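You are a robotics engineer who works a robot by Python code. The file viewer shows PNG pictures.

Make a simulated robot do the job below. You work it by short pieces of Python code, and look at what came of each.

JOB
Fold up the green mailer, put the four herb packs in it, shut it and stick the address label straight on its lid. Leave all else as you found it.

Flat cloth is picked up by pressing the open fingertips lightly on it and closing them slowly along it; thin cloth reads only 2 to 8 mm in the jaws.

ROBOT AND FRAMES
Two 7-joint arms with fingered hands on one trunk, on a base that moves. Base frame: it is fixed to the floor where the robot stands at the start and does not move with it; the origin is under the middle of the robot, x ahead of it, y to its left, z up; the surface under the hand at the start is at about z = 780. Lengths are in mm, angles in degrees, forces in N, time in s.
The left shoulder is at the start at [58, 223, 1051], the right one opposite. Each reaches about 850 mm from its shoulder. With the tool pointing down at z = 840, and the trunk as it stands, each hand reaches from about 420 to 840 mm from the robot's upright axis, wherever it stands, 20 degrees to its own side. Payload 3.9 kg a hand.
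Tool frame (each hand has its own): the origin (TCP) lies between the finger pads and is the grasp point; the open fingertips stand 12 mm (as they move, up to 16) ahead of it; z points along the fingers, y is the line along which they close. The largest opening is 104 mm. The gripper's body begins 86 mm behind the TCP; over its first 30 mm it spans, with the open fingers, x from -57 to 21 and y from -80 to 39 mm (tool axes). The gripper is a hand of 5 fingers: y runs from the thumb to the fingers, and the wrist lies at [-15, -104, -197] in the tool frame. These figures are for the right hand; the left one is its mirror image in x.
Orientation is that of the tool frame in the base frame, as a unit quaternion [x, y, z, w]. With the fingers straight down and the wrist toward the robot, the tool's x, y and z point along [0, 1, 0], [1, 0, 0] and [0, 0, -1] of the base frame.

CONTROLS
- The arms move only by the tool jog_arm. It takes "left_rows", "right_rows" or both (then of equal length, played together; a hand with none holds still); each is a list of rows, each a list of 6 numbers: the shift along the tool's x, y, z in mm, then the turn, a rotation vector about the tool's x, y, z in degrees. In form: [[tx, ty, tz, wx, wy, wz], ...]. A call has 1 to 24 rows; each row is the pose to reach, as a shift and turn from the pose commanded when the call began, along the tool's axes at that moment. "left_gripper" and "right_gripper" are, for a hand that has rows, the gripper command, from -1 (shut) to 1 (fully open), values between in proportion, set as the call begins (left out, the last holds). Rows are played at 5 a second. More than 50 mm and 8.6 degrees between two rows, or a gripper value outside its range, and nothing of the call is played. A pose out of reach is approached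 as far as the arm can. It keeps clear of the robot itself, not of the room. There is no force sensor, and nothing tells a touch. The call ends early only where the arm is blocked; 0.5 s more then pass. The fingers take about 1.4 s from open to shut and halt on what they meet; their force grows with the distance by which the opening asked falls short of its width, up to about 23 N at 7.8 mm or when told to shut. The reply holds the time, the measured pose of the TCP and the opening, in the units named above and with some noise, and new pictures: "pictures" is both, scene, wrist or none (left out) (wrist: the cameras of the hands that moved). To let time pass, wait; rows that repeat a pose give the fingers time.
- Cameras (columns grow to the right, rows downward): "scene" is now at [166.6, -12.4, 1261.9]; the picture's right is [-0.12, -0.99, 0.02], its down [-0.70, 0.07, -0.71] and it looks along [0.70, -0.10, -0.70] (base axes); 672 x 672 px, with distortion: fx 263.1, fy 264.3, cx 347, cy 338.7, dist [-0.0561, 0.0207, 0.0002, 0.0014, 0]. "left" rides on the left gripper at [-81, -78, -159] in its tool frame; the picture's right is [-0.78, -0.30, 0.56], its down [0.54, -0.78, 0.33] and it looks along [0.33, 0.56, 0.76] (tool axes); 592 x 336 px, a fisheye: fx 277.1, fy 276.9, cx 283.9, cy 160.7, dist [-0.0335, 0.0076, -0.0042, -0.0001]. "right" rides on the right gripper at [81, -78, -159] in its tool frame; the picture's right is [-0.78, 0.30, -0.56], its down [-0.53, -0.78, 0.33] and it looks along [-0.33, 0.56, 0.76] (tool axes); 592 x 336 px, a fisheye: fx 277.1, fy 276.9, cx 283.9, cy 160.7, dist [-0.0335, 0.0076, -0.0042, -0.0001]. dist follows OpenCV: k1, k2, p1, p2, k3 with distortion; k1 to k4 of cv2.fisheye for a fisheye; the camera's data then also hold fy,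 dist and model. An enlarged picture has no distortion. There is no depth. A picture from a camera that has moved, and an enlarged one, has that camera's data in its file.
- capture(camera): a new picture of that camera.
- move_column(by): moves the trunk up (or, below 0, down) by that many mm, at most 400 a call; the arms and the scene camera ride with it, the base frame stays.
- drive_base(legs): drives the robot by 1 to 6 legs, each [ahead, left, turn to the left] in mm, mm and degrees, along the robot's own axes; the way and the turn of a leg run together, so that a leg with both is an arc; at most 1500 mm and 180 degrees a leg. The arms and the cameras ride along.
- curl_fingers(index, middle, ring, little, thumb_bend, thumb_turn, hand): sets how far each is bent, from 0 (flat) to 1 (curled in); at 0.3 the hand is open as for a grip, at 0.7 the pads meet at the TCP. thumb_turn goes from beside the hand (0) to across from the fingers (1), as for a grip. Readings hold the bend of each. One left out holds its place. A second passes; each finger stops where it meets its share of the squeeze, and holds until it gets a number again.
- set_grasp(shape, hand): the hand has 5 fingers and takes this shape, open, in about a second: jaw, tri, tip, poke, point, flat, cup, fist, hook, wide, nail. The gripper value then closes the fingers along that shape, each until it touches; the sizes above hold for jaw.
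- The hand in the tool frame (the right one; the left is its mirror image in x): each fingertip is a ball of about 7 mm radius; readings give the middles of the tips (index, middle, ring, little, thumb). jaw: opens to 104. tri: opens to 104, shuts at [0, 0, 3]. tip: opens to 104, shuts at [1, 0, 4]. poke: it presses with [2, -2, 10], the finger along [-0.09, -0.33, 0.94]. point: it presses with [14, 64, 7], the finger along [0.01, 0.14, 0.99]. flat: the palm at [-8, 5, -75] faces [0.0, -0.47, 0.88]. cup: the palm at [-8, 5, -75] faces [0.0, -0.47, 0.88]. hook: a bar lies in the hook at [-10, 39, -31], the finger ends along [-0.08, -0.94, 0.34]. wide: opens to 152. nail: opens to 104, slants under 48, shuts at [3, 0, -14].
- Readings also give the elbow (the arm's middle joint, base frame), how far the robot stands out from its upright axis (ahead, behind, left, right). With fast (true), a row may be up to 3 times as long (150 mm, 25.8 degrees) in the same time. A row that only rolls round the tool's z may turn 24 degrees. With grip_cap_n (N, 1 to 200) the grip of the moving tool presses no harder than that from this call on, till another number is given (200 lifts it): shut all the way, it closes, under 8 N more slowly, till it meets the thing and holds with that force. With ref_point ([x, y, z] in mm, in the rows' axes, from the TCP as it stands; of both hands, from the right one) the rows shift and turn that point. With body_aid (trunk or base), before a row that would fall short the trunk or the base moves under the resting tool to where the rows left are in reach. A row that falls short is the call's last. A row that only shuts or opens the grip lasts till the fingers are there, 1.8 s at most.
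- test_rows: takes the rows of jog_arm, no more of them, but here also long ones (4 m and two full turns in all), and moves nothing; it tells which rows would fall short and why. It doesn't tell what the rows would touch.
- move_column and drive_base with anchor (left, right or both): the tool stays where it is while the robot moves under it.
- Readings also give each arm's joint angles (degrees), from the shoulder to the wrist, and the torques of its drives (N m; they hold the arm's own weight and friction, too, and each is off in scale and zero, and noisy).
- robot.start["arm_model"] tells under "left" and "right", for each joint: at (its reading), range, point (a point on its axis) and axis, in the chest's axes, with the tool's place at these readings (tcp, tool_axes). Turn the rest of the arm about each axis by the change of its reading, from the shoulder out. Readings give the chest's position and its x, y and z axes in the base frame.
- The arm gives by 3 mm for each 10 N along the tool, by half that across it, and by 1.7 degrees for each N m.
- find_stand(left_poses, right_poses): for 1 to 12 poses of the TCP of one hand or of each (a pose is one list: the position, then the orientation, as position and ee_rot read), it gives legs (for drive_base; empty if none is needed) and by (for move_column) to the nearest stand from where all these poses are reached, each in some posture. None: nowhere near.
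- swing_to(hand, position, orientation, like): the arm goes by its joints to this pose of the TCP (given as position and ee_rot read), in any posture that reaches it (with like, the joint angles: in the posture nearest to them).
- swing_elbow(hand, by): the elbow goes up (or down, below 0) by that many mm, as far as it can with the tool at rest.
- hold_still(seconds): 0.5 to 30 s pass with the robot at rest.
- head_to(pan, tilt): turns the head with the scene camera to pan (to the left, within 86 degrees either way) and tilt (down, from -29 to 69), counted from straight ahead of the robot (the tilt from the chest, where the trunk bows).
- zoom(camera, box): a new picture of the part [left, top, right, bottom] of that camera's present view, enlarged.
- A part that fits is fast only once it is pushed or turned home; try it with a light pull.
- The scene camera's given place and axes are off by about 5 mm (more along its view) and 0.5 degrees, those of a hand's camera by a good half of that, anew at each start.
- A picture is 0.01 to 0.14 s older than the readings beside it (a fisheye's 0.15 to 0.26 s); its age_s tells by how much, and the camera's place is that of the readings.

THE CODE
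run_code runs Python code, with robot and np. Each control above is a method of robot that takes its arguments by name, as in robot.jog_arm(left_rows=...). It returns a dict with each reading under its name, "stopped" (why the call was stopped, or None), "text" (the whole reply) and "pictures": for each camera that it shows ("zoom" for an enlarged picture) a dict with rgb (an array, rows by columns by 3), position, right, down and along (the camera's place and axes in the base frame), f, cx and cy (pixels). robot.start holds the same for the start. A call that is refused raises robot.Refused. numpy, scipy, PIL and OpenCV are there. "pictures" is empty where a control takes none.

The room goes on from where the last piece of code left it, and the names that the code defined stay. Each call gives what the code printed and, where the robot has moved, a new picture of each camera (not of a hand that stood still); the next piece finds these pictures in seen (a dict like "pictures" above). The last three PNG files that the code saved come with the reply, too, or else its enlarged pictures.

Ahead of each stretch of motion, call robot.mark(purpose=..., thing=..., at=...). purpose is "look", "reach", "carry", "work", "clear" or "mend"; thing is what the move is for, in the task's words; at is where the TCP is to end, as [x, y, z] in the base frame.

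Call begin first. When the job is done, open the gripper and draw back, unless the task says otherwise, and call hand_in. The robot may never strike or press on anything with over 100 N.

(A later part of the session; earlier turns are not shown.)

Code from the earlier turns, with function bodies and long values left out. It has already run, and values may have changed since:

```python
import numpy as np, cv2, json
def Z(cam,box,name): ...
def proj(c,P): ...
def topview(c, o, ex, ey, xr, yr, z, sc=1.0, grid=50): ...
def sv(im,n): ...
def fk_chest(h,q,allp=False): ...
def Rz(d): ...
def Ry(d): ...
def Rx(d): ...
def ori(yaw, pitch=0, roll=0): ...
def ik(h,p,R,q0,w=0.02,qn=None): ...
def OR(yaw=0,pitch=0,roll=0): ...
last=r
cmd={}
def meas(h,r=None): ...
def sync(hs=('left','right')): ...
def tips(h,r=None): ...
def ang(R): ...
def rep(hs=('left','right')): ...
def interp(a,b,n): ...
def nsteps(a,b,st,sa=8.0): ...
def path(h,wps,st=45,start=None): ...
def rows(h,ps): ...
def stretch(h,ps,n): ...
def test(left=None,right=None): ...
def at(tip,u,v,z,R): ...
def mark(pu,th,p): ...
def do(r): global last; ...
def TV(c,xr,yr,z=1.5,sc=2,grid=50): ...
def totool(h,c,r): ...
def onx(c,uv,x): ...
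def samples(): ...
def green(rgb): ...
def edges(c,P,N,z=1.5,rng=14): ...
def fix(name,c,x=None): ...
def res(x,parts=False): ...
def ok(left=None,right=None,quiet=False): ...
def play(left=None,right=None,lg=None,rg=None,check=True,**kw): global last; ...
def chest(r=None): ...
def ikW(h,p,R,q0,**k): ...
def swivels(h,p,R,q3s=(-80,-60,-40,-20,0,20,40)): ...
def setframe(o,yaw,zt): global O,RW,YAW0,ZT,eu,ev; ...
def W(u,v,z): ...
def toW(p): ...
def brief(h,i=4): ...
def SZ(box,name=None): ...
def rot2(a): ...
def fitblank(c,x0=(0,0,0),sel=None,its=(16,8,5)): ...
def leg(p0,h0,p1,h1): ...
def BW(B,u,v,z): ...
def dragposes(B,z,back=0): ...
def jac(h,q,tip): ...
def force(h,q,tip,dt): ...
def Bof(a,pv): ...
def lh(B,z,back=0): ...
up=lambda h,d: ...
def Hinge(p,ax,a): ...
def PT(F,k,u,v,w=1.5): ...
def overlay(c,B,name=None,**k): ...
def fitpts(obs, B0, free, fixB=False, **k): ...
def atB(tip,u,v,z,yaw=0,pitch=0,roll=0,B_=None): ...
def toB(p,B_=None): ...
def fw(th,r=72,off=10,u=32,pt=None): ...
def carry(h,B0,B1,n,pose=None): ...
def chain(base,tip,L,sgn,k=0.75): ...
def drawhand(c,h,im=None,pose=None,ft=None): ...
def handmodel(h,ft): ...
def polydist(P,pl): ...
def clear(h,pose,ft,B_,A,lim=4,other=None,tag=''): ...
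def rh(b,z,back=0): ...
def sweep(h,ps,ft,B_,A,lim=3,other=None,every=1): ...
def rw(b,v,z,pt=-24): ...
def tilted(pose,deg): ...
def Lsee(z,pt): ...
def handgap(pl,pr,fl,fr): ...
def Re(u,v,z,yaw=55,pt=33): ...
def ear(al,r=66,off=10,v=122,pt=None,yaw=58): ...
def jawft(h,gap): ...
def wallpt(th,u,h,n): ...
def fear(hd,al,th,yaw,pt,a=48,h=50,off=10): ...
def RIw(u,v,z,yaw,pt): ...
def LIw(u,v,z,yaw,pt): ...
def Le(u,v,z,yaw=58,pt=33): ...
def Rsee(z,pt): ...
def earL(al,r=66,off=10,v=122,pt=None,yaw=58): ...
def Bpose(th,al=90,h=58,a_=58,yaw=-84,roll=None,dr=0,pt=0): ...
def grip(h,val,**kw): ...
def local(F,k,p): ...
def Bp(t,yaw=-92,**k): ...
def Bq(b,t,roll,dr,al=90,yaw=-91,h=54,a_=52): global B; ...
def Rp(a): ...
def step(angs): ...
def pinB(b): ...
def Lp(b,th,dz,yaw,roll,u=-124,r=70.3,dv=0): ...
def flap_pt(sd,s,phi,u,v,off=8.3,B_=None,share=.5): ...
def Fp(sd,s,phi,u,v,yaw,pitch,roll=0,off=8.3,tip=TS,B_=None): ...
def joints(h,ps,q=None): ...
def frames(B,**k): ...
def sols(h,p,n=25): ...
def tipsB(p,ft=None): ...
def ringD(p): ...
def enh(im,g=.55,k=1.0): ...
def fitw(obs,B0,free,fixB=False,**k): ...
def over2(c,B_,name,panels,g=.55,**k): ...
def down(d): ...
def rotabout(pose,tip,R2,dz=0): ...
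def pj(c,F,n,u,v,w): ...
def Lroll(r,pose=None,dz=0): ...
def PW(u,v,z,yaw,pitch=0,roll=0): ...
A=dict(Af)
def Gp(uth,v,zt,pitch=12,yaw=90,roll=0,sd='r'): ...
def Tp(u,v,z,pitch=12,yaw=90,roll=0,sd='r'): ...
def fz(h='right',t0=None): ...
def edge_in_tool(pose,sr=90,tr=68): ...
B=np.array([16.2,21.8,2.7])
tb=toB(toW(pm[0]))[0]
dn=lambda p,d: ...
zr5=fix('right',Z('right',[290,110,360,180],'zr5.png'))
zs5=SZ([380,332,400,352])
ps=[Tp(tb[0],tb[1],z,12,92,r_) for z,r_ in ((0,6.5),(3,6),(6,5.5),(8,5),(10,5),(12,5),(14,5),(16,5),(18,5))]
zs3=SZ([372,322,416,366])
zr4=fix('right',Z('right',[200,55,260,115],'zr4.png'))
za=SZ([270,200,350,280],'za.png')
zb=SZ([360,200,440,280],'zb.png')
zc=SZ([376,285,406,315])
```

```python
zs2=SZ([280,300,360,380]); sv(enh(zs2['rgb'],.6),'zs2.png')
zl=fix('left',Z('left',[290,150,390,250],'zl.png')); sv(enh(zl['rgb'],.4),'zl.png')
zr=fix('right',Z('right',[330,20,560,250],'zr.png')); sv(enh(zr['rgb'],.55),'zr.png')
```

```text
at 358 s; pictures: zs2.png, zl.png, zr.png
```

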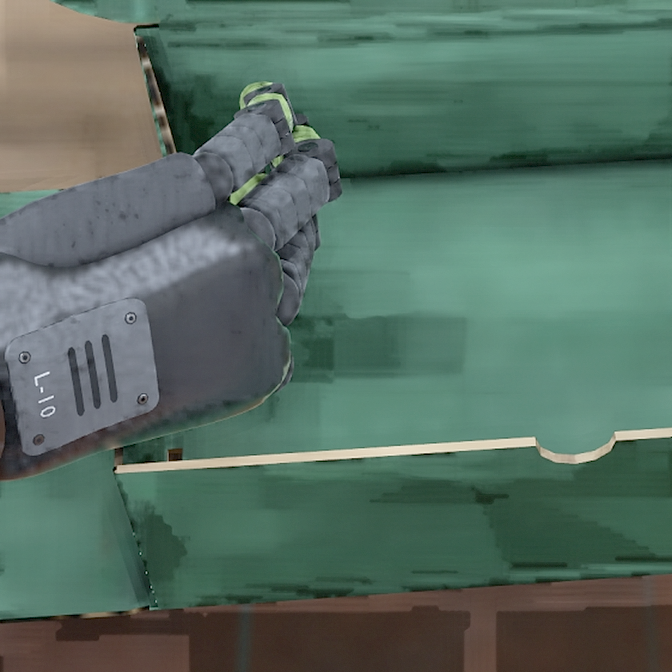

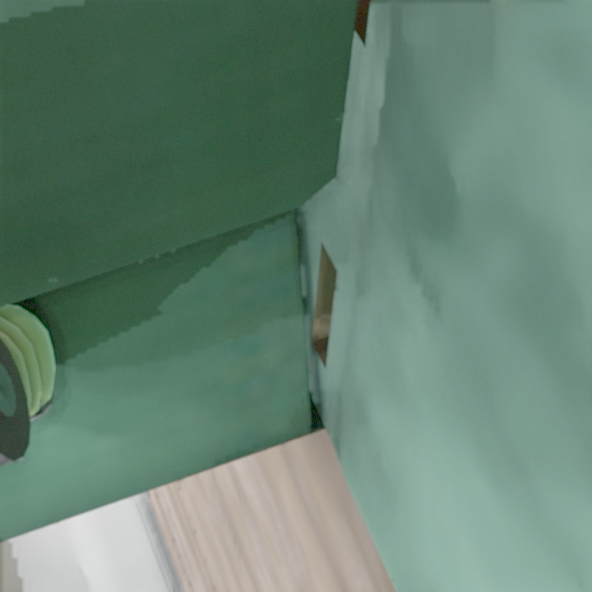

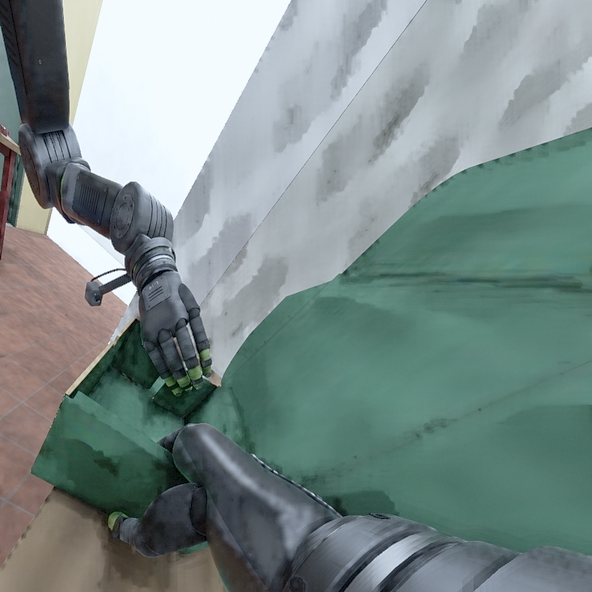

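```python
obs=[(zs3,'f',126,-162.5,0,(459,414)),(zs3,'sr',210,-83,0,(486,401)),(zs2,'f',-126,-162.5,0,(115,472)),(zs2,'base',-129,-81.5,0,(150,609)),
 (za,'lid',-116,323,3,(161,437)),(zb,'lid',116,323,3,(301,395)),(zb,'dr',188,289,3,(533,480)),(zs2,'b',-126,162,3,(135,29))]
Bf,Af=fitw(obs,B,['f','sr','b'],**dict(A,lid=0))
Bf2,Af2=fitw(obs,B,['f','sr','b','lid'],**dict(A,lid=0))
for b_ in (89,91,93):
    F=frames(Bf,**dict(Af,b=b_,bl=96))
    print(b_,[proj(zl,W(*PT(F,n_,u_,v_,w_)))[0].round().tolist() for n_,u_,v_,w_ in (('bl',-126,85,0),('bl',-199,85,0),('base',-120,26,3),('base',-125,26,3),('base',-120,60,3),('base',-125,60,3),('sl',-129,83,3))])
zr6=fix('right',Z('right',[320,40,400,120],'zr6.png')); sv(enh(zr6['rgb'],.45),'zr6.png')
```

```text
B [17.5 20.4  2.6] {'f': 88.9, 'sr': 90.7, 'b': 90.2} res mm [1.  0.2 0.2 0.4 1.7 1.5 2.1 0.3]
B [17.5 20.3  2.6] {'f': 89.0, 'sr': 90.7, 'b': 89.7, 'lid': 0.7} res mm [1.  0.2 0.2 0.2 1.7 1.6 2.  0.1]
89 [[319.0, 426.0], [307.0, 169.0], [326.0, 225.0], [342.0, 257.0], [316.0, 327.0], [330.0, 357.0], [334.0, 433.0]]
91 [[319.0, 425.0], [326.0, 162.0], [326.0, 225.0], [342.0, 257.0], [316.0, 327.0], [330.0, 357.0], [334.0, 433.0]]
93 [[319.0, 425.0], [346.0, 155.0], [326.0, 225.0], [342.0, 257.0], [316.0, 327.0], [330.0, 357.0], [334.0, 433.0]]
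at 358 s; pictures: zr6.png
```

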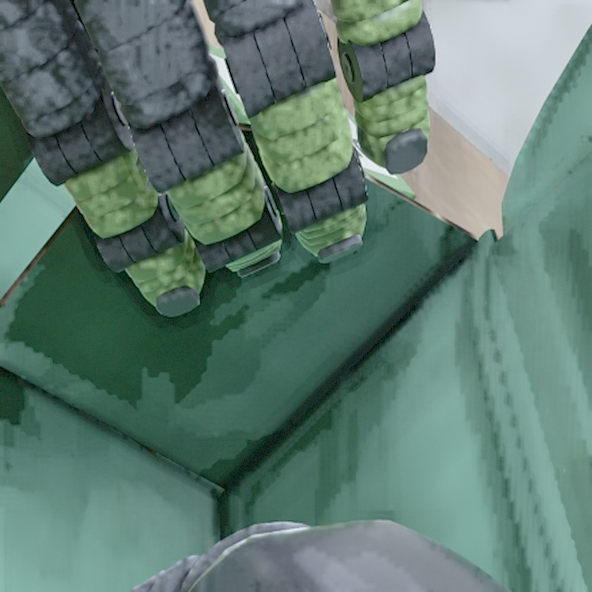

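```python
B=np.array([17.5,20.5,2.6]); A.update(f=89,b=90.2,sr=90.7)
def stripview(name,half=22):
    c=robot.capture(camera='right')['pictures']['right']; c=fix('right',c)
    F=frames(B,**dict(A,tr=70,ir=110)); uv=proj(c,W(*PT(F,'tr',212,-79,0)))[0]
    z=fix('right',Z('right',[int(uv[0]-25),int(uv[1]-25),int(uv[0]+25),int(uv[1]+25)],name)); sv(enh(z['rgb'],.6),name)
    print('strip vec',{t_:(lambda F:(proj(z,W(*PT(F,'tr',217,-79,0)))[0]-proj(z,W(*PT(F,'tr',210,-79,0)))[0]).round().tolist())(frames(B,**dict(A,tr=t_,ir=179-t_))) for t_ in (50,60,70,80,90)})
    return z
ps=[Tp(124.3,v_,z,12,91.5,r_) for z,v_,r_ in ((18,-2.5,4),(18,-2.5,3),(18,-2.5,3),(18,-2.5,3),(12,-3,3),(6,-3.5,3))]
mark('work','green mailer: press the right tabs into their slots',ps[-1][0])
play(right=ps,rg=-1,check=False,grip_cap_n=8); rep(('right',)); print(toB(tips('right')).round(1), fz())
z1=stripview('z1.png')
zs3=SZ([372,322,416,366]); sv(enh(zs3['rgb'],.6),'zs3.png')
```

```text
t 359.9 stopped None
right tcp [141.9  24.1  13.2] ypr [94.  12.5  2.9] err [0.1 1.5 7.2] gap 16.6 bend [0.66, 0.66, 0.66, 0.6, 0.63, 1.0]
   tips [[129.5, 16.4, 12.1], [127.0, 33.8, 12.1], [126.3, 51.5, 16.1], [119.7, 65.6, 27.8], [153.1, 22.9, 8.8]]
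   q [76.2, 33.0, -101.1, 61.7, -37.1, 58.1, 88.4] elb [ 403.8 -194.9  307.2] tq [8.87, 1.09, 0.87, -1.19, -0.45, -0.91, 0.2]
[[111.7  -9.2  12.1]
 [110.    8.3  12.1]
 [110.1  26.   16.1]
 [104.2  40.4  27.8]
 [135.6  -3.8   8.8]] [ 3.4 -1.2 12. ]
strip vec {50: [68.0, -101.0], 60: [63.0, -93.0], 70: [57.0, -83.0], 80: [49.0, -69.0], 90: [40.0, -55.0]}
at 360 s; pictures: scene, right, z1.png, zs3.png
```

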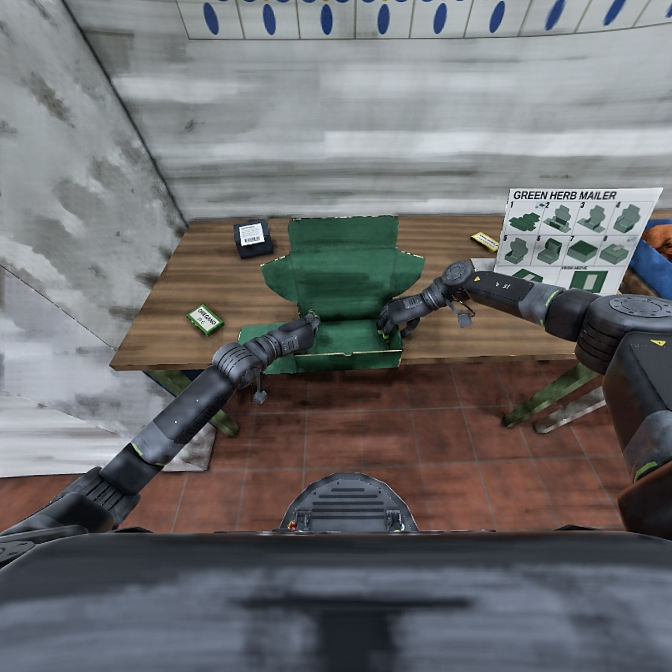

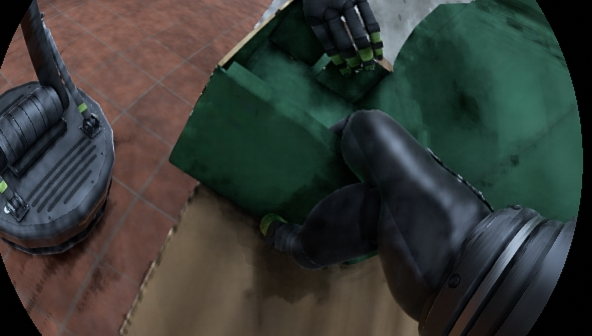

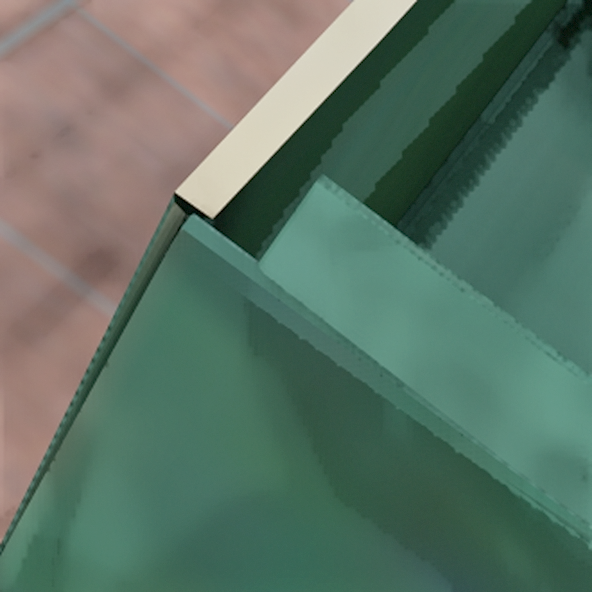

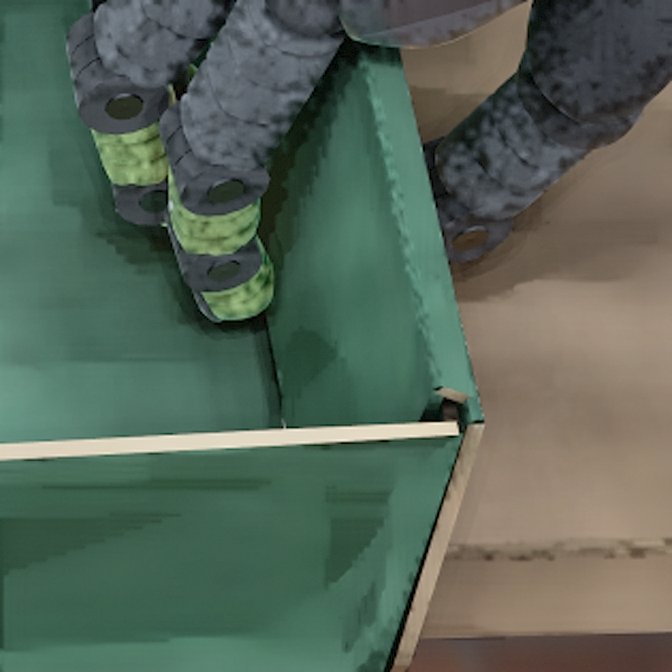

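```python
ps=[Tp(124.5,v_,z,p_,91.5,r_) for z,v_,p_,r_ in ((7,-1,11,-2),(8.5,2,9.5,-7),(11,5,8,-12),(14,7.5,7,-17),(17,10,6,-22))]
q=joints('right',ps[-1:])
mark('work','green mailer: press the right tabs into their slots',ps[-1][0])
play(right=ps,check=True); 
play(right=[ps[-1]]*3,rg=-1,check=False,grip_cap_n=14)
rep(); print(toB(tips('right')).round(1), last['right_fingertips'], last['right_joint torques'])
z1=stripview('z1.png')
zs3=SZ([368,318,418,368]); sv(enh(zs3['rgb'],.6),'zs3.png')
```

```text
[141.  36.  17.] [58.0, 42.0, -72.0, 84.0, -79.0, 45.0, 98.0] 0.0 60.2
t 362.4 stopped None
left tcp [-97.1  42.9  52.2] ypr [-86.8   1.5  63.3] err [ 0.7 -0.8  4.7] gap 0.0 bend [0.69, 0.7, 0.57, 0.55, 0.68, 1.0]
   tips [[-91.4, 45.0, 44.3], [-90.7, 51.8, 60.5], [-73.5, 55.5, 77.2], [-69.4, 52.4, 96.2], [-104.0, 43.5, 51.0]]
   q [15.6, 34.4, -34.9, 109.3, 30.5, -29.2, -66.9] elb [-387.8 -364.7  122.5] tq [5.57, 5.36, 1.55, 2.37, 0.28, -0.43, 0.09]
right tcp [145.2  35.7  19.4] ypr [ 92.5   7.7 -20.5] err [ 3.8 -0.5  2.4] gap 10.2 bend [0.68, 0.67, 0.66, 0.65, 0.66, 1.0]
   tips [[133.7, 30.4, 14.1], [133.1, 45.9, 21.7], [130.1, 60.3, 32.3], [129.6, 70.1, 47.5], [152.6, 37.5, 16.3]]
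   q [78.3, 42.8, -104.1, 83.9, -50.6, 30.6, 87.0] elb [ 446.4 -224.4  322.5] tq [10.55, -0.4, 3.2, 1.09, -0.14, 0.37, -0.28]
[[116.5   4.7  14.1]
 [116.7  20.2  21.7]
 [114.3  34.7  32.3]
 [114.3  44.5  47.5]
 [135.7  10.8  16.3]] [[6.3, 11.2, 4.9], [-10.9, 11.3, 3.2], [-28.2, 14.3, -1.3], [-42.7, 15.8, -12.1], [-0.3, -7.8, 2.4]] [10.55, -0.4, 3.2, 1.09, -0.14, 0.37, -0.28]
strip vec {50: [97.0, -91.0], 60: [82.0, -89.0], 70: [64.0, -85.0], 80: [45.0, -79.0], 90: [25.0, -70.0]}
at 362 s; pictures: scene, right, z1.png, zs3.png
```

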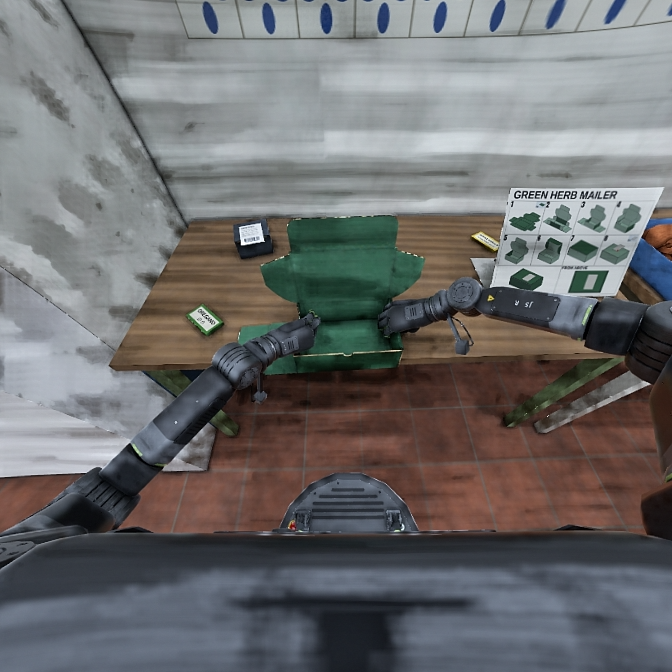

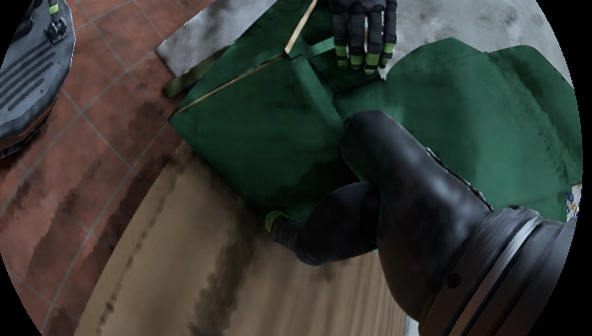

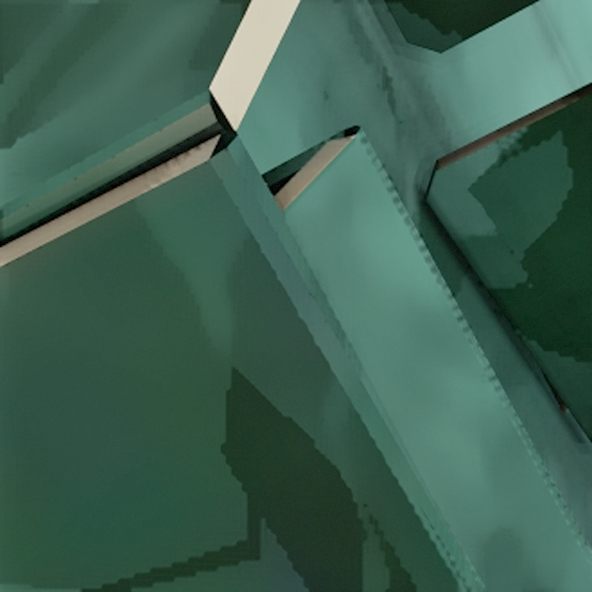

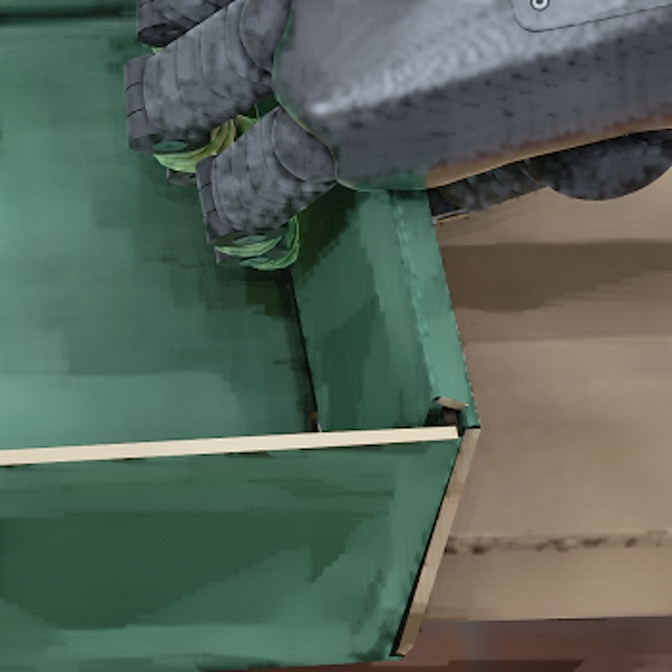

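```python
zr5=fix('right',Z('right',[305,110,385,190],'zr5.png')); im=enh(zr5['rgb'],.4).copy(); sv(im,'zr5.png')
print(edge_in_tool(meas('right'),90.5,65))
F=frames(B,**dict(A,tr=65,ir=114)); pm=meas('right')
for v_ in (-50,-40,-30,-20,-10,0,10): 
    e=W(*PT(F,'tr',217,v_,0)); print(v_,(pm[1].T@(e-pm[0])).round(1),proj(zr5,e)[0].round())
print(pm[1].T@(zr5['position']-pm[0]))
```

```text
[-10.1  14.8 -66.8]
-50 [ 32.1  17.1 -82.3] [188.  69.]
-40 [ 22.7  16.7 -78.8] [247. 174.]
-30 [ 13.4  16.2 -75.4] [302. 271.]
-20 [  4.   15.8 -71.9] [352. 361.]
-10 [ -5.4  15.3 -68.4] [399. 444.]
0 [-14.8  14.9 -65. ] [442. 521.]
10 [-24.1  14.4 -61.5] [483. 592.]
[  81.9  -76.1 -159.9]
at 362 s; pictures: zr5.png
```

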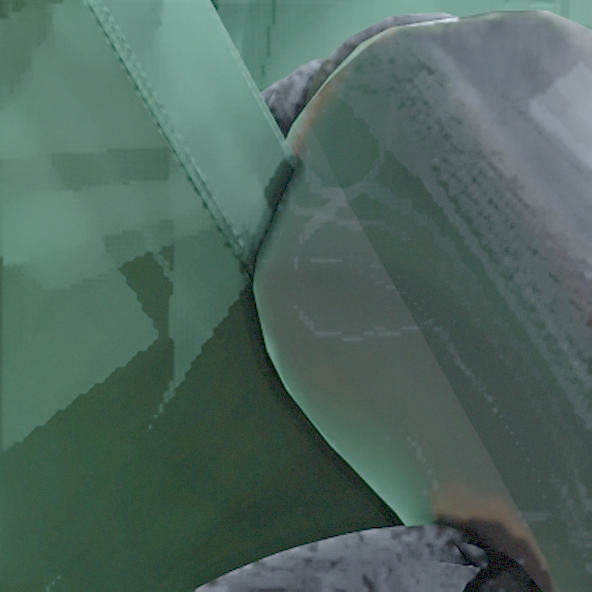

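```python
ps=[Tp(u_,v_,z,p_,90.5,r_) for u_,z,v_,p_,r_ in ((126.5,20,11,4,-24),(127.5,22,12,1,-27),(127.5,20,12,0,-28),(127.5,15,11.5,0,-28),(127.5,12,11,0,-28))]
q=joints('right',ps[-1:])
play(right=ps,check=True)
rep(); print(toB(tips('right')).round(1), last['right_fingertips'])
z1=stripview('z1.png')
zr5=fix('right',Z('right',[305,110,385,190],'zr5.png')); sv(enh(zr5['rgb'],.4),'zr5.png')
zs3=SZ([368,318,418,368]); sv(enh(zs3['rgb'],.6),'zs3.png')
```

```text
[144.  37.  12.] [53.0, 42.0, -69.0, 91.0, -99.0, 42.0, 111.0] 0.0 53.1
t 363.8 stopped None
left tcp [-97.5  42.6  52.2] ypr [-86.8   1.5  63.3] err [ 0.2 -1.1  4.7] gap 0.0 bend [0.69, 0.7, 0.57, 0.55, 0.68, 1.0]
   tips [[-91.8, 44.7, 44.3], [-91.1, 51.5, 60.5], [-73.9, 55.2, 77.2], [-69.8, 52.1, 96.2], [-104.4, 43.2, 51.0]]
   q [15.6, 34.3, -34.9, 109.1, 30.5, -29.2, -66.9] elb [-386.4 -364.9  127. ] tq [5.72, 6.16, 1.02, 2.94, 0.4, -0.43, 0.1]
right tcp [144.2  34.8  18.8] ypr [ 91.4   1.7 -27.2] err [-0.2 -2.5  6.8] gap 9.8 bend [0.68, 0.68, 0.66, 0.67, 0.67, 1.0]
   tips [[134.0, 30.3, 13.1], [132.5, 45.5, 21.2], [129.3, 58.7, 33.2], [129.4, 66.0, 49.5], [152.5, 35.6, 16.7]]
   q [87.4, 41.6, -118.5, 91.7, -63.6, 15.0, 102.1] elb [ 442.1 -212.7  359.3] tq [7.65, 1.18, 0.88, -1.93, -0.41, 0.57, -0.3]
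[[116.8   4.5  13.1]
 [116.   19.8  21.2]
 [113.5  33.1  33.2]
 [113.8  40.4  49.5]
 [135.6   9.   16.7]] [[6.4, 10.2, 3.4], [-10.9, 11.3, 3.2], [-28.2, 14.3, -1.3], [-42.1, 14.4, -12.4], [0.4, -8.4, 1.9]]
strip vec {50: [113.0, -95.0], 60: [95.0, -100.0], 70: [74.0, -102.0], 80: [51.0, -100.0], 90: [27.0, -96.0]}
at 364 s; pictures: scene, right, z1.png, zr5.png, zs3.png
```

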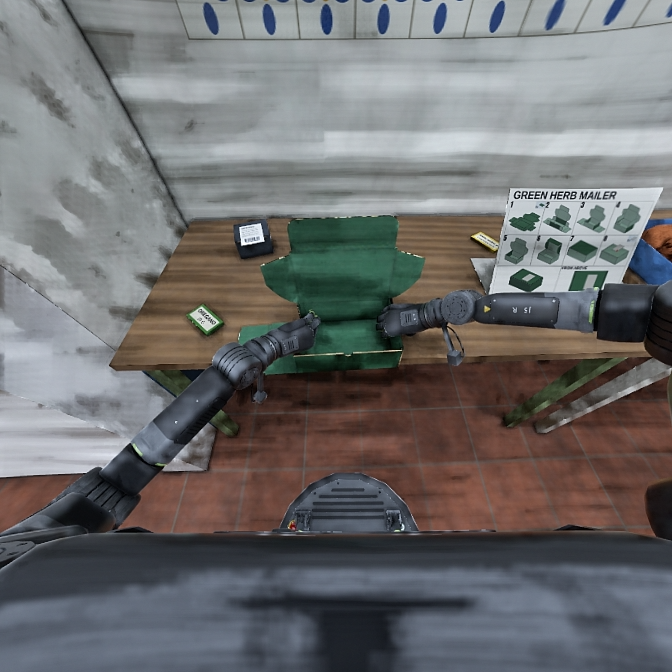

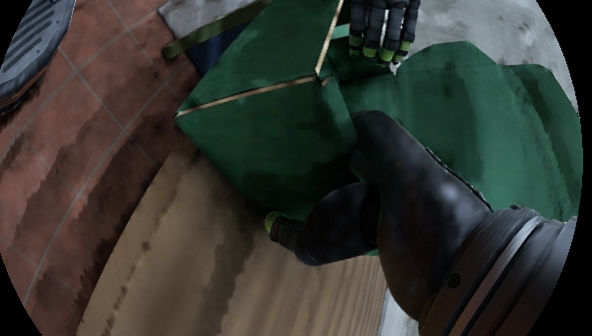

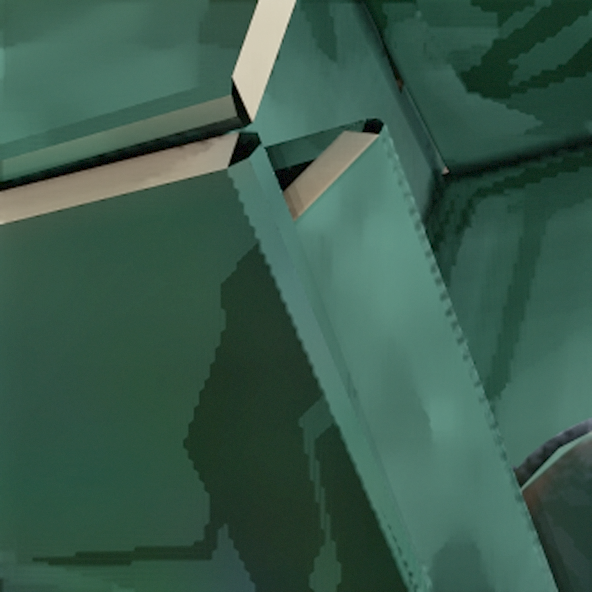

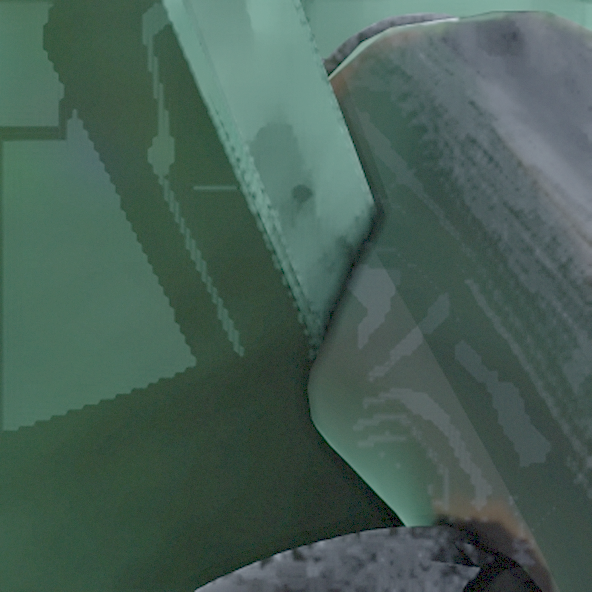

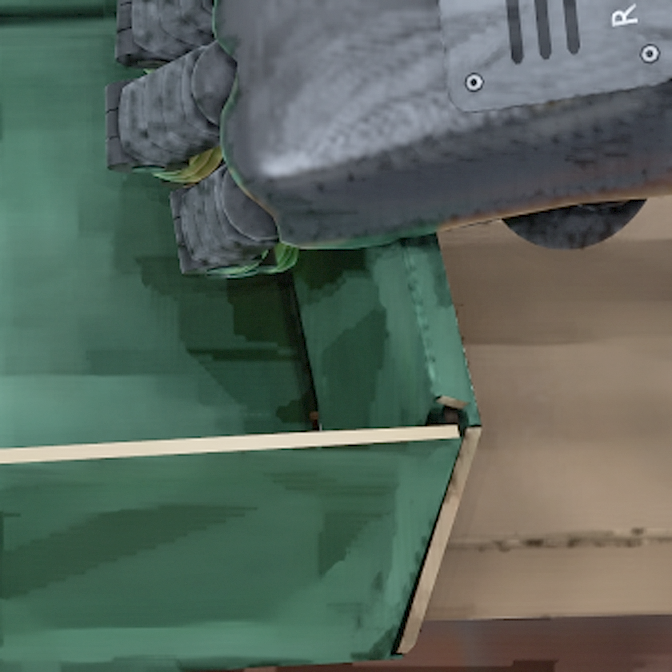

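```python
q=np.array(last['right_joint angles']); Cp,CR=chest(); pts=toW(fk_chest('right',q,True)[2]@CR.T+Cp); print(pts.round())
ax7=meas('right')[1].T@(CR@(fk_chest('right',q,True)[2][6]-fk_chest('right',q,True)[2][5])); print(ax7)
for r_ in (-27,-31,-35,-39,-42,-45):
    p=Tp(127.5,14,16,1,90.5,r_); wr=toW(p[0]+p[1]@np.array([-15,-104,-197.])); a=toW(p[0]+p[1]@np.array([-15,-55,-138.]))-wr; f_=wr-pts[3]
    print(r_,wr.round(),np.degrees(np.arccos(a@f_/np.linalg.norm(a)/np.linalg.norm(f_))).round(1))
ps=[Tp(127.5,v_,z,1,90.5,r_) for z,v_,r_ in ((14,11,-31),(15,13,-35),(16,15,-39),(16,16.5,-42),(6,16.5,-45))]
print(robot.test_rows(right_rows=rows('right',ps))['text'][:600])
```

```text
[[ 161. -462.  390.]
 [ 230. -464.  390.]
 [ 298. -393.  384.]
 [ 442. -215.  359.]
 [ 392. -148.  307.]
 [ 256.  -38.  199.]
 [ 221.  -19.  161.]]
[-0.1 33.1 44. ]
-27 [256. -29. 197.] 19.4
-31 [256. -41. 191.] 14.1
-35 [257. -53. 184.] 9.0
-39 [258. -65. 177.] 5.0
-42 [258. -73. 171.] 5.1
-45 [258. -81. 165.] 8.0
every row is in reach
right fingertips at the last pose, as now bent (base frame): [[157.0, -338.0, 778.0], [168.0, -342.0, 790.0], [178.0, -342.0, 805.0], [180.0, -344.0, 822.0], [154.0, -357.0, 782.0]]
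at 364 s; pictures: scene
```

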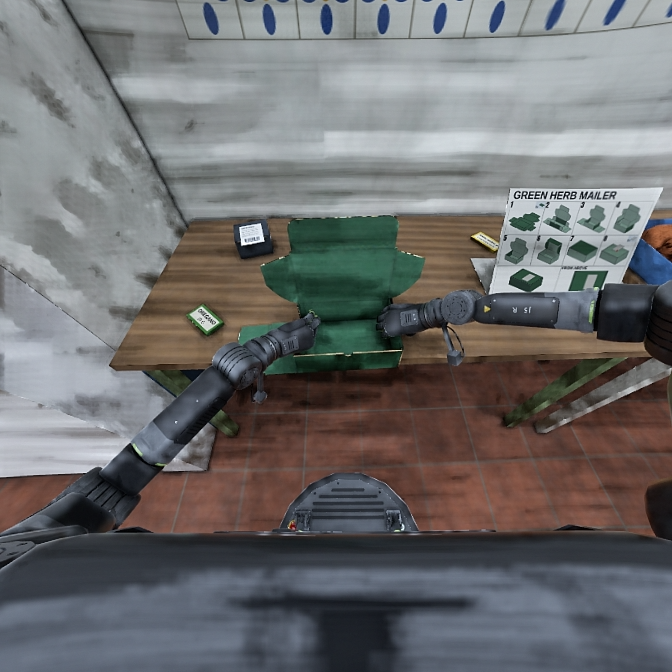

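```python
mark('work','green mailer: press the right tabs into their slots',ps[3][0])
play(right=ps[:4],check=False)
rep(); print(toB(tips('right')).round(1), last['right_fingertips'])
def palm_pt(h='right',y=8):
    p,R=meas(h); return toB(toW(p+R@np.array([21*(1 if h=='right' else -1),y,-96.7+.534*y])))[0].round(1)
print(palm_pt())
z1=stripview('z1.png')
zs3=SZ([368,318,418,368]); sv(enh(zs3['rgb'],.6),'zs3.png')
```

```text
t 365.1 stopped None
left tcp [-96.4  41.5  52.7] ypr [-86.9   1.5  63.9] err [ 1.3 -2.2  5.2] gap 0.0 bend [0.69, 0.7, 0.57, 0.55, 0.74, 1.0]
   tips [[-90.7, 43.7, 44.9], [-90.0, 50.4, 61.1], [-72.8, 53.9, 77.8], [-68.7, 50.5, 96.8], [-103.3, 42.1, 51.6]]
   q [15.3, 34.2, -34.8, 109.3, 30.1, -28.6, -67.1] elb [-386.4 -369.3  122.1] tq [4.76, 5.73, 1.79, 1.99, 0.26, -0.8, 0.24]
right tcp [143.2  41.1  26.3] ypr [ 90.6   2.2 -37.9] err [-0.9 -1.7 10.3] gap 8.7 bend [0.69, 0.68, 0.66, 0.67, 0.67, 0.99]
   tips [[134.3, 37.7, 21.3], [132.5, 51.3, 31.4], [128.7, 62.1, 45.1], [129.7, 66.9, 62.1], [153.0, 37.0, 20.1]]
   q [96.0, 38.5, -134.6, 97.0, -64.4, -5.2, 102.9] elb [ 429.  -199.6  394.4] tq [3.62, 0.75, -4.13, -1.78, -1.07, 1.18, -1.34]
[[117.5  11.9  21.3]
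 [116.3  25.6  31.4]
 [113.   36.5  45.1]
 [114.2  41.2  62.1]
 [136.1  10.3  20.1]] [[5.7, 8.8, 2.3], [-11.3, 10.5, 2.7], [-28.2, 14.3, -1.3], [-42.4, 13.7, -11.8], [7.1, -9.9, 1.9]]
[119.5 -58.4  86.5]
strip vec {50: [116.0, -86.0], 60: [94.0, -95.0], 70: [70.0, -101.0], 80: [44.0, -105.0], 90: [17.0, -105.0]}
at 365 s; pictures: scene, right, z1.png, zs3.png
```

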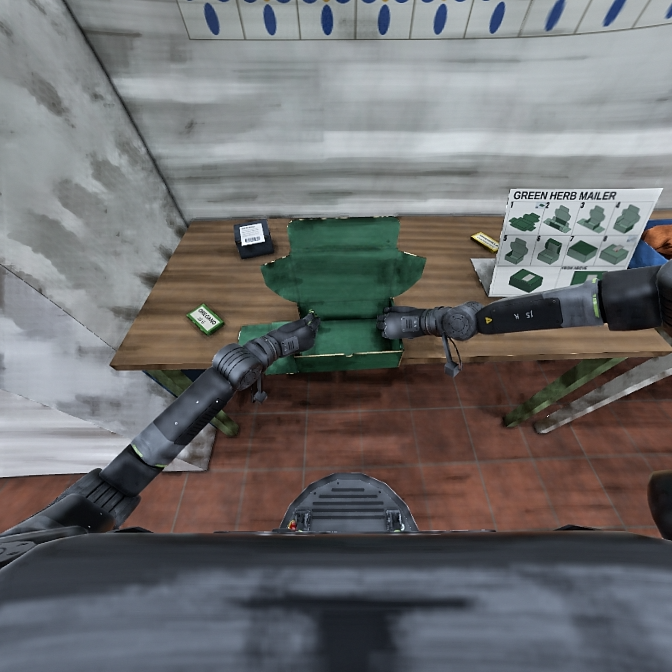

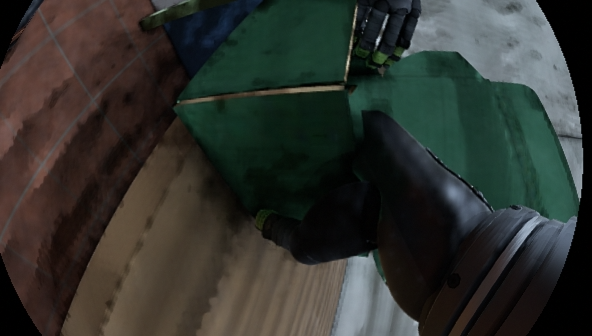

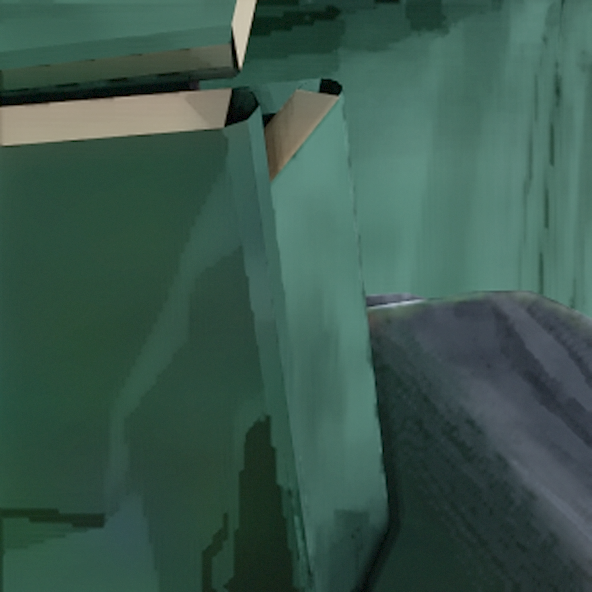

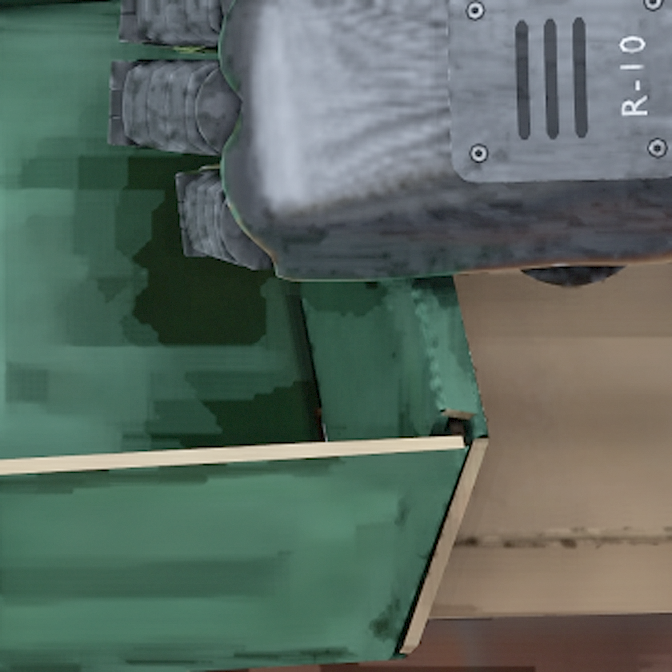

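```python
ps=[Tp(127.5,v_,z,1,90.5,r_) for z,v_,r_ in ((11,16.5,-43),(7,16.5,-44),(4,16.5,-45))]
play(right=ps,check=False)
rep(); print(toB(tips('right')).round(1), last['right_fingertips']); print(palm_pt())
z1=stripview('z1.png')
zs3=SZ([368,318,418,368]); sv(enh(zs3['rgb'],.5),'zs3.png')
```

```text
t 366.5 stopped stopped in row 3 (right hand): the arm was blocked; the commanded pose is now the measured one
left tcp [-96.6  42.7  51.4] ypr [-86.8   1.5  63.3] err [ 1.2 -1.   3.9] gap 0.0 bend [0.69, 0.7, 0.57, 0.55, 0.68, 1.0]
   tips [[-90.8, 44.8, 43.5], [-90.2, 51.6, 59.7], [-73.0, 55.3, 76.4], [-68.9, 52.2, 95.4], [-103.2, 42.4, 49.2]]
   q [15.2, 34.1, -34.7, 109.3, 30.1, -29.0, -66.8] elb [-386.5 -365.4  123.9] tq [9.98, 5.57, 3.79, 4.34, 0.1, 0.7, 0.0]
right tcp [143.5  44.9  26.6] ypr [ 89.5   2.1 -37. ] err [0. 0. 0.] gap 8.5 bend [0.69, 0.68, 0.66, 0.67, 0.67, 1.0]
   tips [[133.8, 42.8, 19.6], [132.5, 56.0, 31.8], [129.5, 66.5, 45.0], [130.5, 71.5, 61.9], [152.3, 41.6, 21.3]]
   q [95.7, 38.3, -133.9, 96.7, -53.7, -4.6, 93.4] elb [ 433.4 -201.1  393.6] tq [12.66, 0.54, 3.85, -1.76, -0.42, -0.59, -0.4]
Traceback (most recent call last):
  File "code211", line 3, in <module>
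    play(right=ps,check=False)
    ~~~~^^^^^^^^^^^^^^^^^^^^^^
  File "code19", line 33, in play
    sync(ps.keys()); rep(); raise RuntimeError(f"ended early {last['stopped']} {short}")
                            ^^^^^^^^^^^^^^^^^^^^^^^^^^^^^^^^^^^^^^^^^^^^^^^^^^^^^^^^^^^^
RuntimeError: ended early stopped in row 3 (right hand): the arm was blocked; the commanded pose is now the measured one []
at 367 s; pictures: scene, right
```

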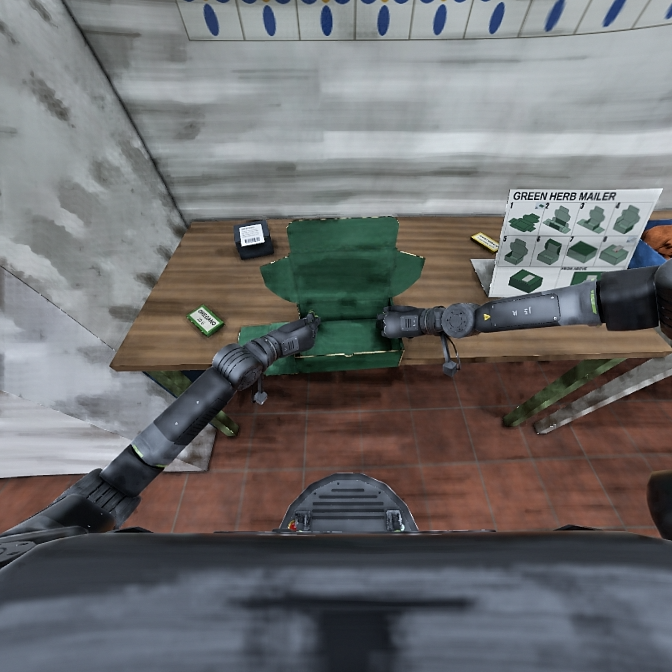

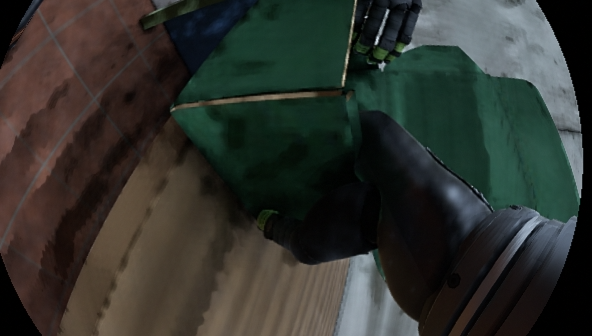

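```python
sync(); print(palm_pt(), toB(tips('right')).round(1))
z1=stripview('z1.png')
zs3=SZ([368,318,418,368]); sv(enh(zs3['rgb'],.5),'zs3.png')
zr5=fix('right',Z('right',[160,60,380,280],'zr5.png')); sv(enh(zr5['rgb'],.5),'zr5.png')
```

```text
[118.4 -53.5  88. ] [[117.2  17.   19.6]
 [116.5  30.2  31.8]
 [113.9  40.9  45. ]
 [115.2  45.9  61.9]
 [135.6  15.   21.3]]
strip vec {50: [118.0, -88.0], 60: [97.0, -97.0], 70: [72.0, -103.0], 80: [46.0, -106.0], 90: [19.0, -106.0]}
at 367 s; pictures: z1.png, zs3.png, zr5.png
```

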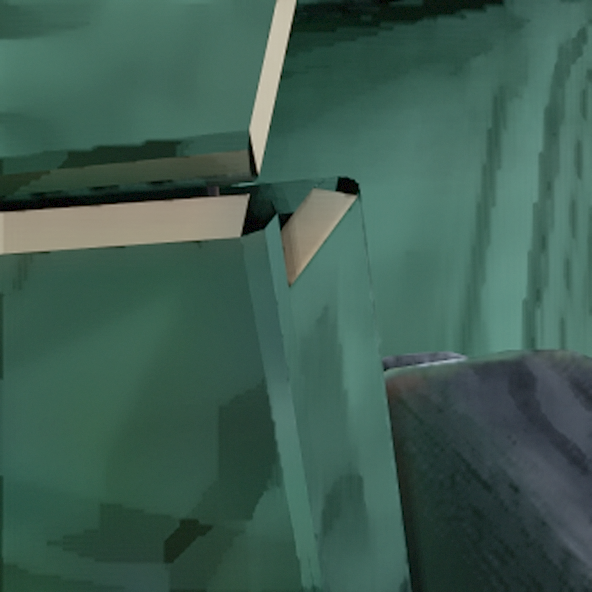

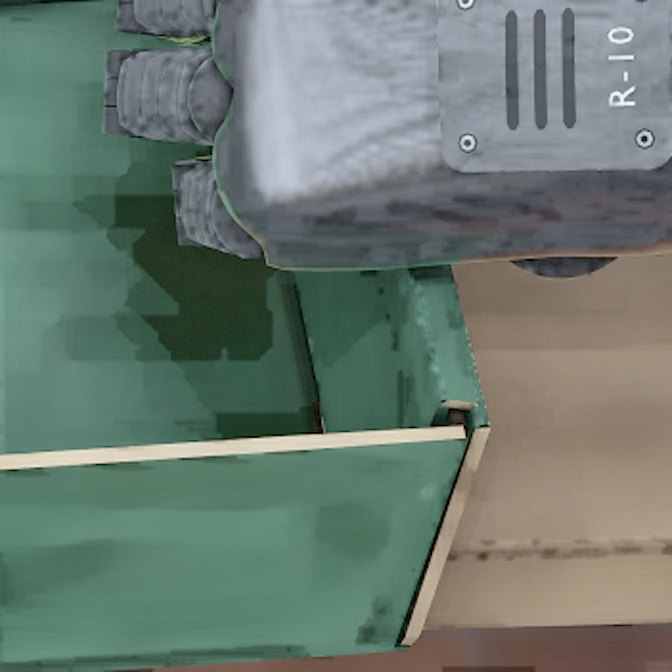

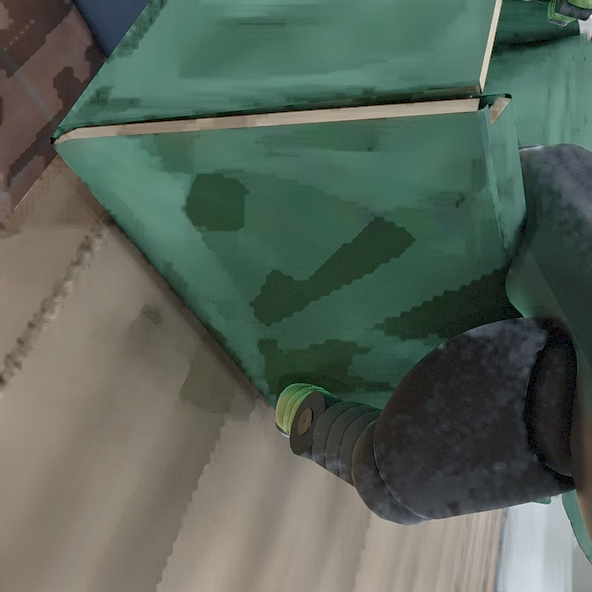

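```python
pr0=cmd['right']; a0=ang(pr0[1]); pl0=cmd['left']; al=ang(pl0[1])
def Rpress(dz,dr,dv=0,du=0,base=None):
    b=base or pr0; a=ang(b[1]); return (b[0]+W(du,dv,-dz)-W(0,0,0),OR(a[0],a[1],a[2]-dr))
lp=(pl0[0]-np.array([0,0,4.]),OR(al[0],al[1],al[2]+1))
ps=[Rpress(6,1.7,-.7),Rpress(12,3.3,-1.4),Rpress(17,4.6,-2)]
mark('work','green mailer: press the right tabs into their slots',ps[-1][0])
play(left=[lp],check=False)
play(right=ps,rg=-1,check=False,grip_cap_n=11)
rep(); print(toB(tips('right')).round(1), last['right_fingertips']); print(palm_pt())
print(force('right',np.array(last['right_joint angles']),(21,4,-94),np.array(last['right_joint torques'])-np.array([13.5,0.5,4.5,-1.7,-0.2,-0.3,-0.1])).round(1))
z1=stripview('z1.png')
zs3=SZ([368,318,418,368]); sv(enh(zs3['rgb'],.5),'zs3.png')
```

```text
t 368.4 stopped None
left tcp [-96.7  42.1  51.9] ypr [-86.8   1.2  64.3] err [-0.1 -0.6  4.5] gap 0.0 bend [0.69, 0.7, 0.57, 0.55, 0.68, 1.0]
   tips [[-91.0, 44.4, 44.1], [-90.2, 50.9, 60.4], [-73.0, 54.4, 77.0], [-68.9, 50.9, 96.0], [-103.0, 42.1, 51.4]]
   q [15.0, 33.7, -34.8, 108.4, 29.1, -27.9, -67.2] elb [-382.7 -368.1  125.4] tq [7.05, 5.19, 1.8, 2.39, 0.18, -0.24, -0.1]
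right tcp [141.   44.8  25.8] ypr [ 88.7   2.1 -39.6] err [-2.6  1.9 16.2] gap 7.4 bend [0.7, 0.68, 0.66, 0.69, 0.67, 1.0]
   tips [[133.4, 42.0, 19.8], [131.1, 55.1, 31.4], [127.2, 65.7, 45.2], [131.2, 69.9, 63.4], [151.9, 44.2, 20.4]]
   q [95.0, 37.4, -135.3, 96.8, -51.8, -9.0, 90.6] elb [ 427.7 -200.2  390. ] tq [-2.24, 0.36, -8.01, -1.63, -0.73, 2.34, -1.24]
[[116.7  16.2  19.8]
 [115.1  29.4  31.4]
 [111.6  40.2  45.2]
 [115.8  44.2  63.4]
 [135.4  17.5  20.4]] [[6.2, 7.4, 3.0], [-11.3, 10.0, 2.5], [-28.2, 14.3, -1.3], [-43.1, 10.8, -12.8], [3.8, -11.1, 3.5]]
[114.9 -56.   83.8]
[ 0.4  0.9 34.7]
strip vec {50: [120.0, -90.0], 60: [96.0, -101.0], 70: [71.0, -108.0], 80: [43.0, -113.0], 90: [15.0, -113.0]}
at 368 s; pictures: scene, z1.png, zs3.png
```

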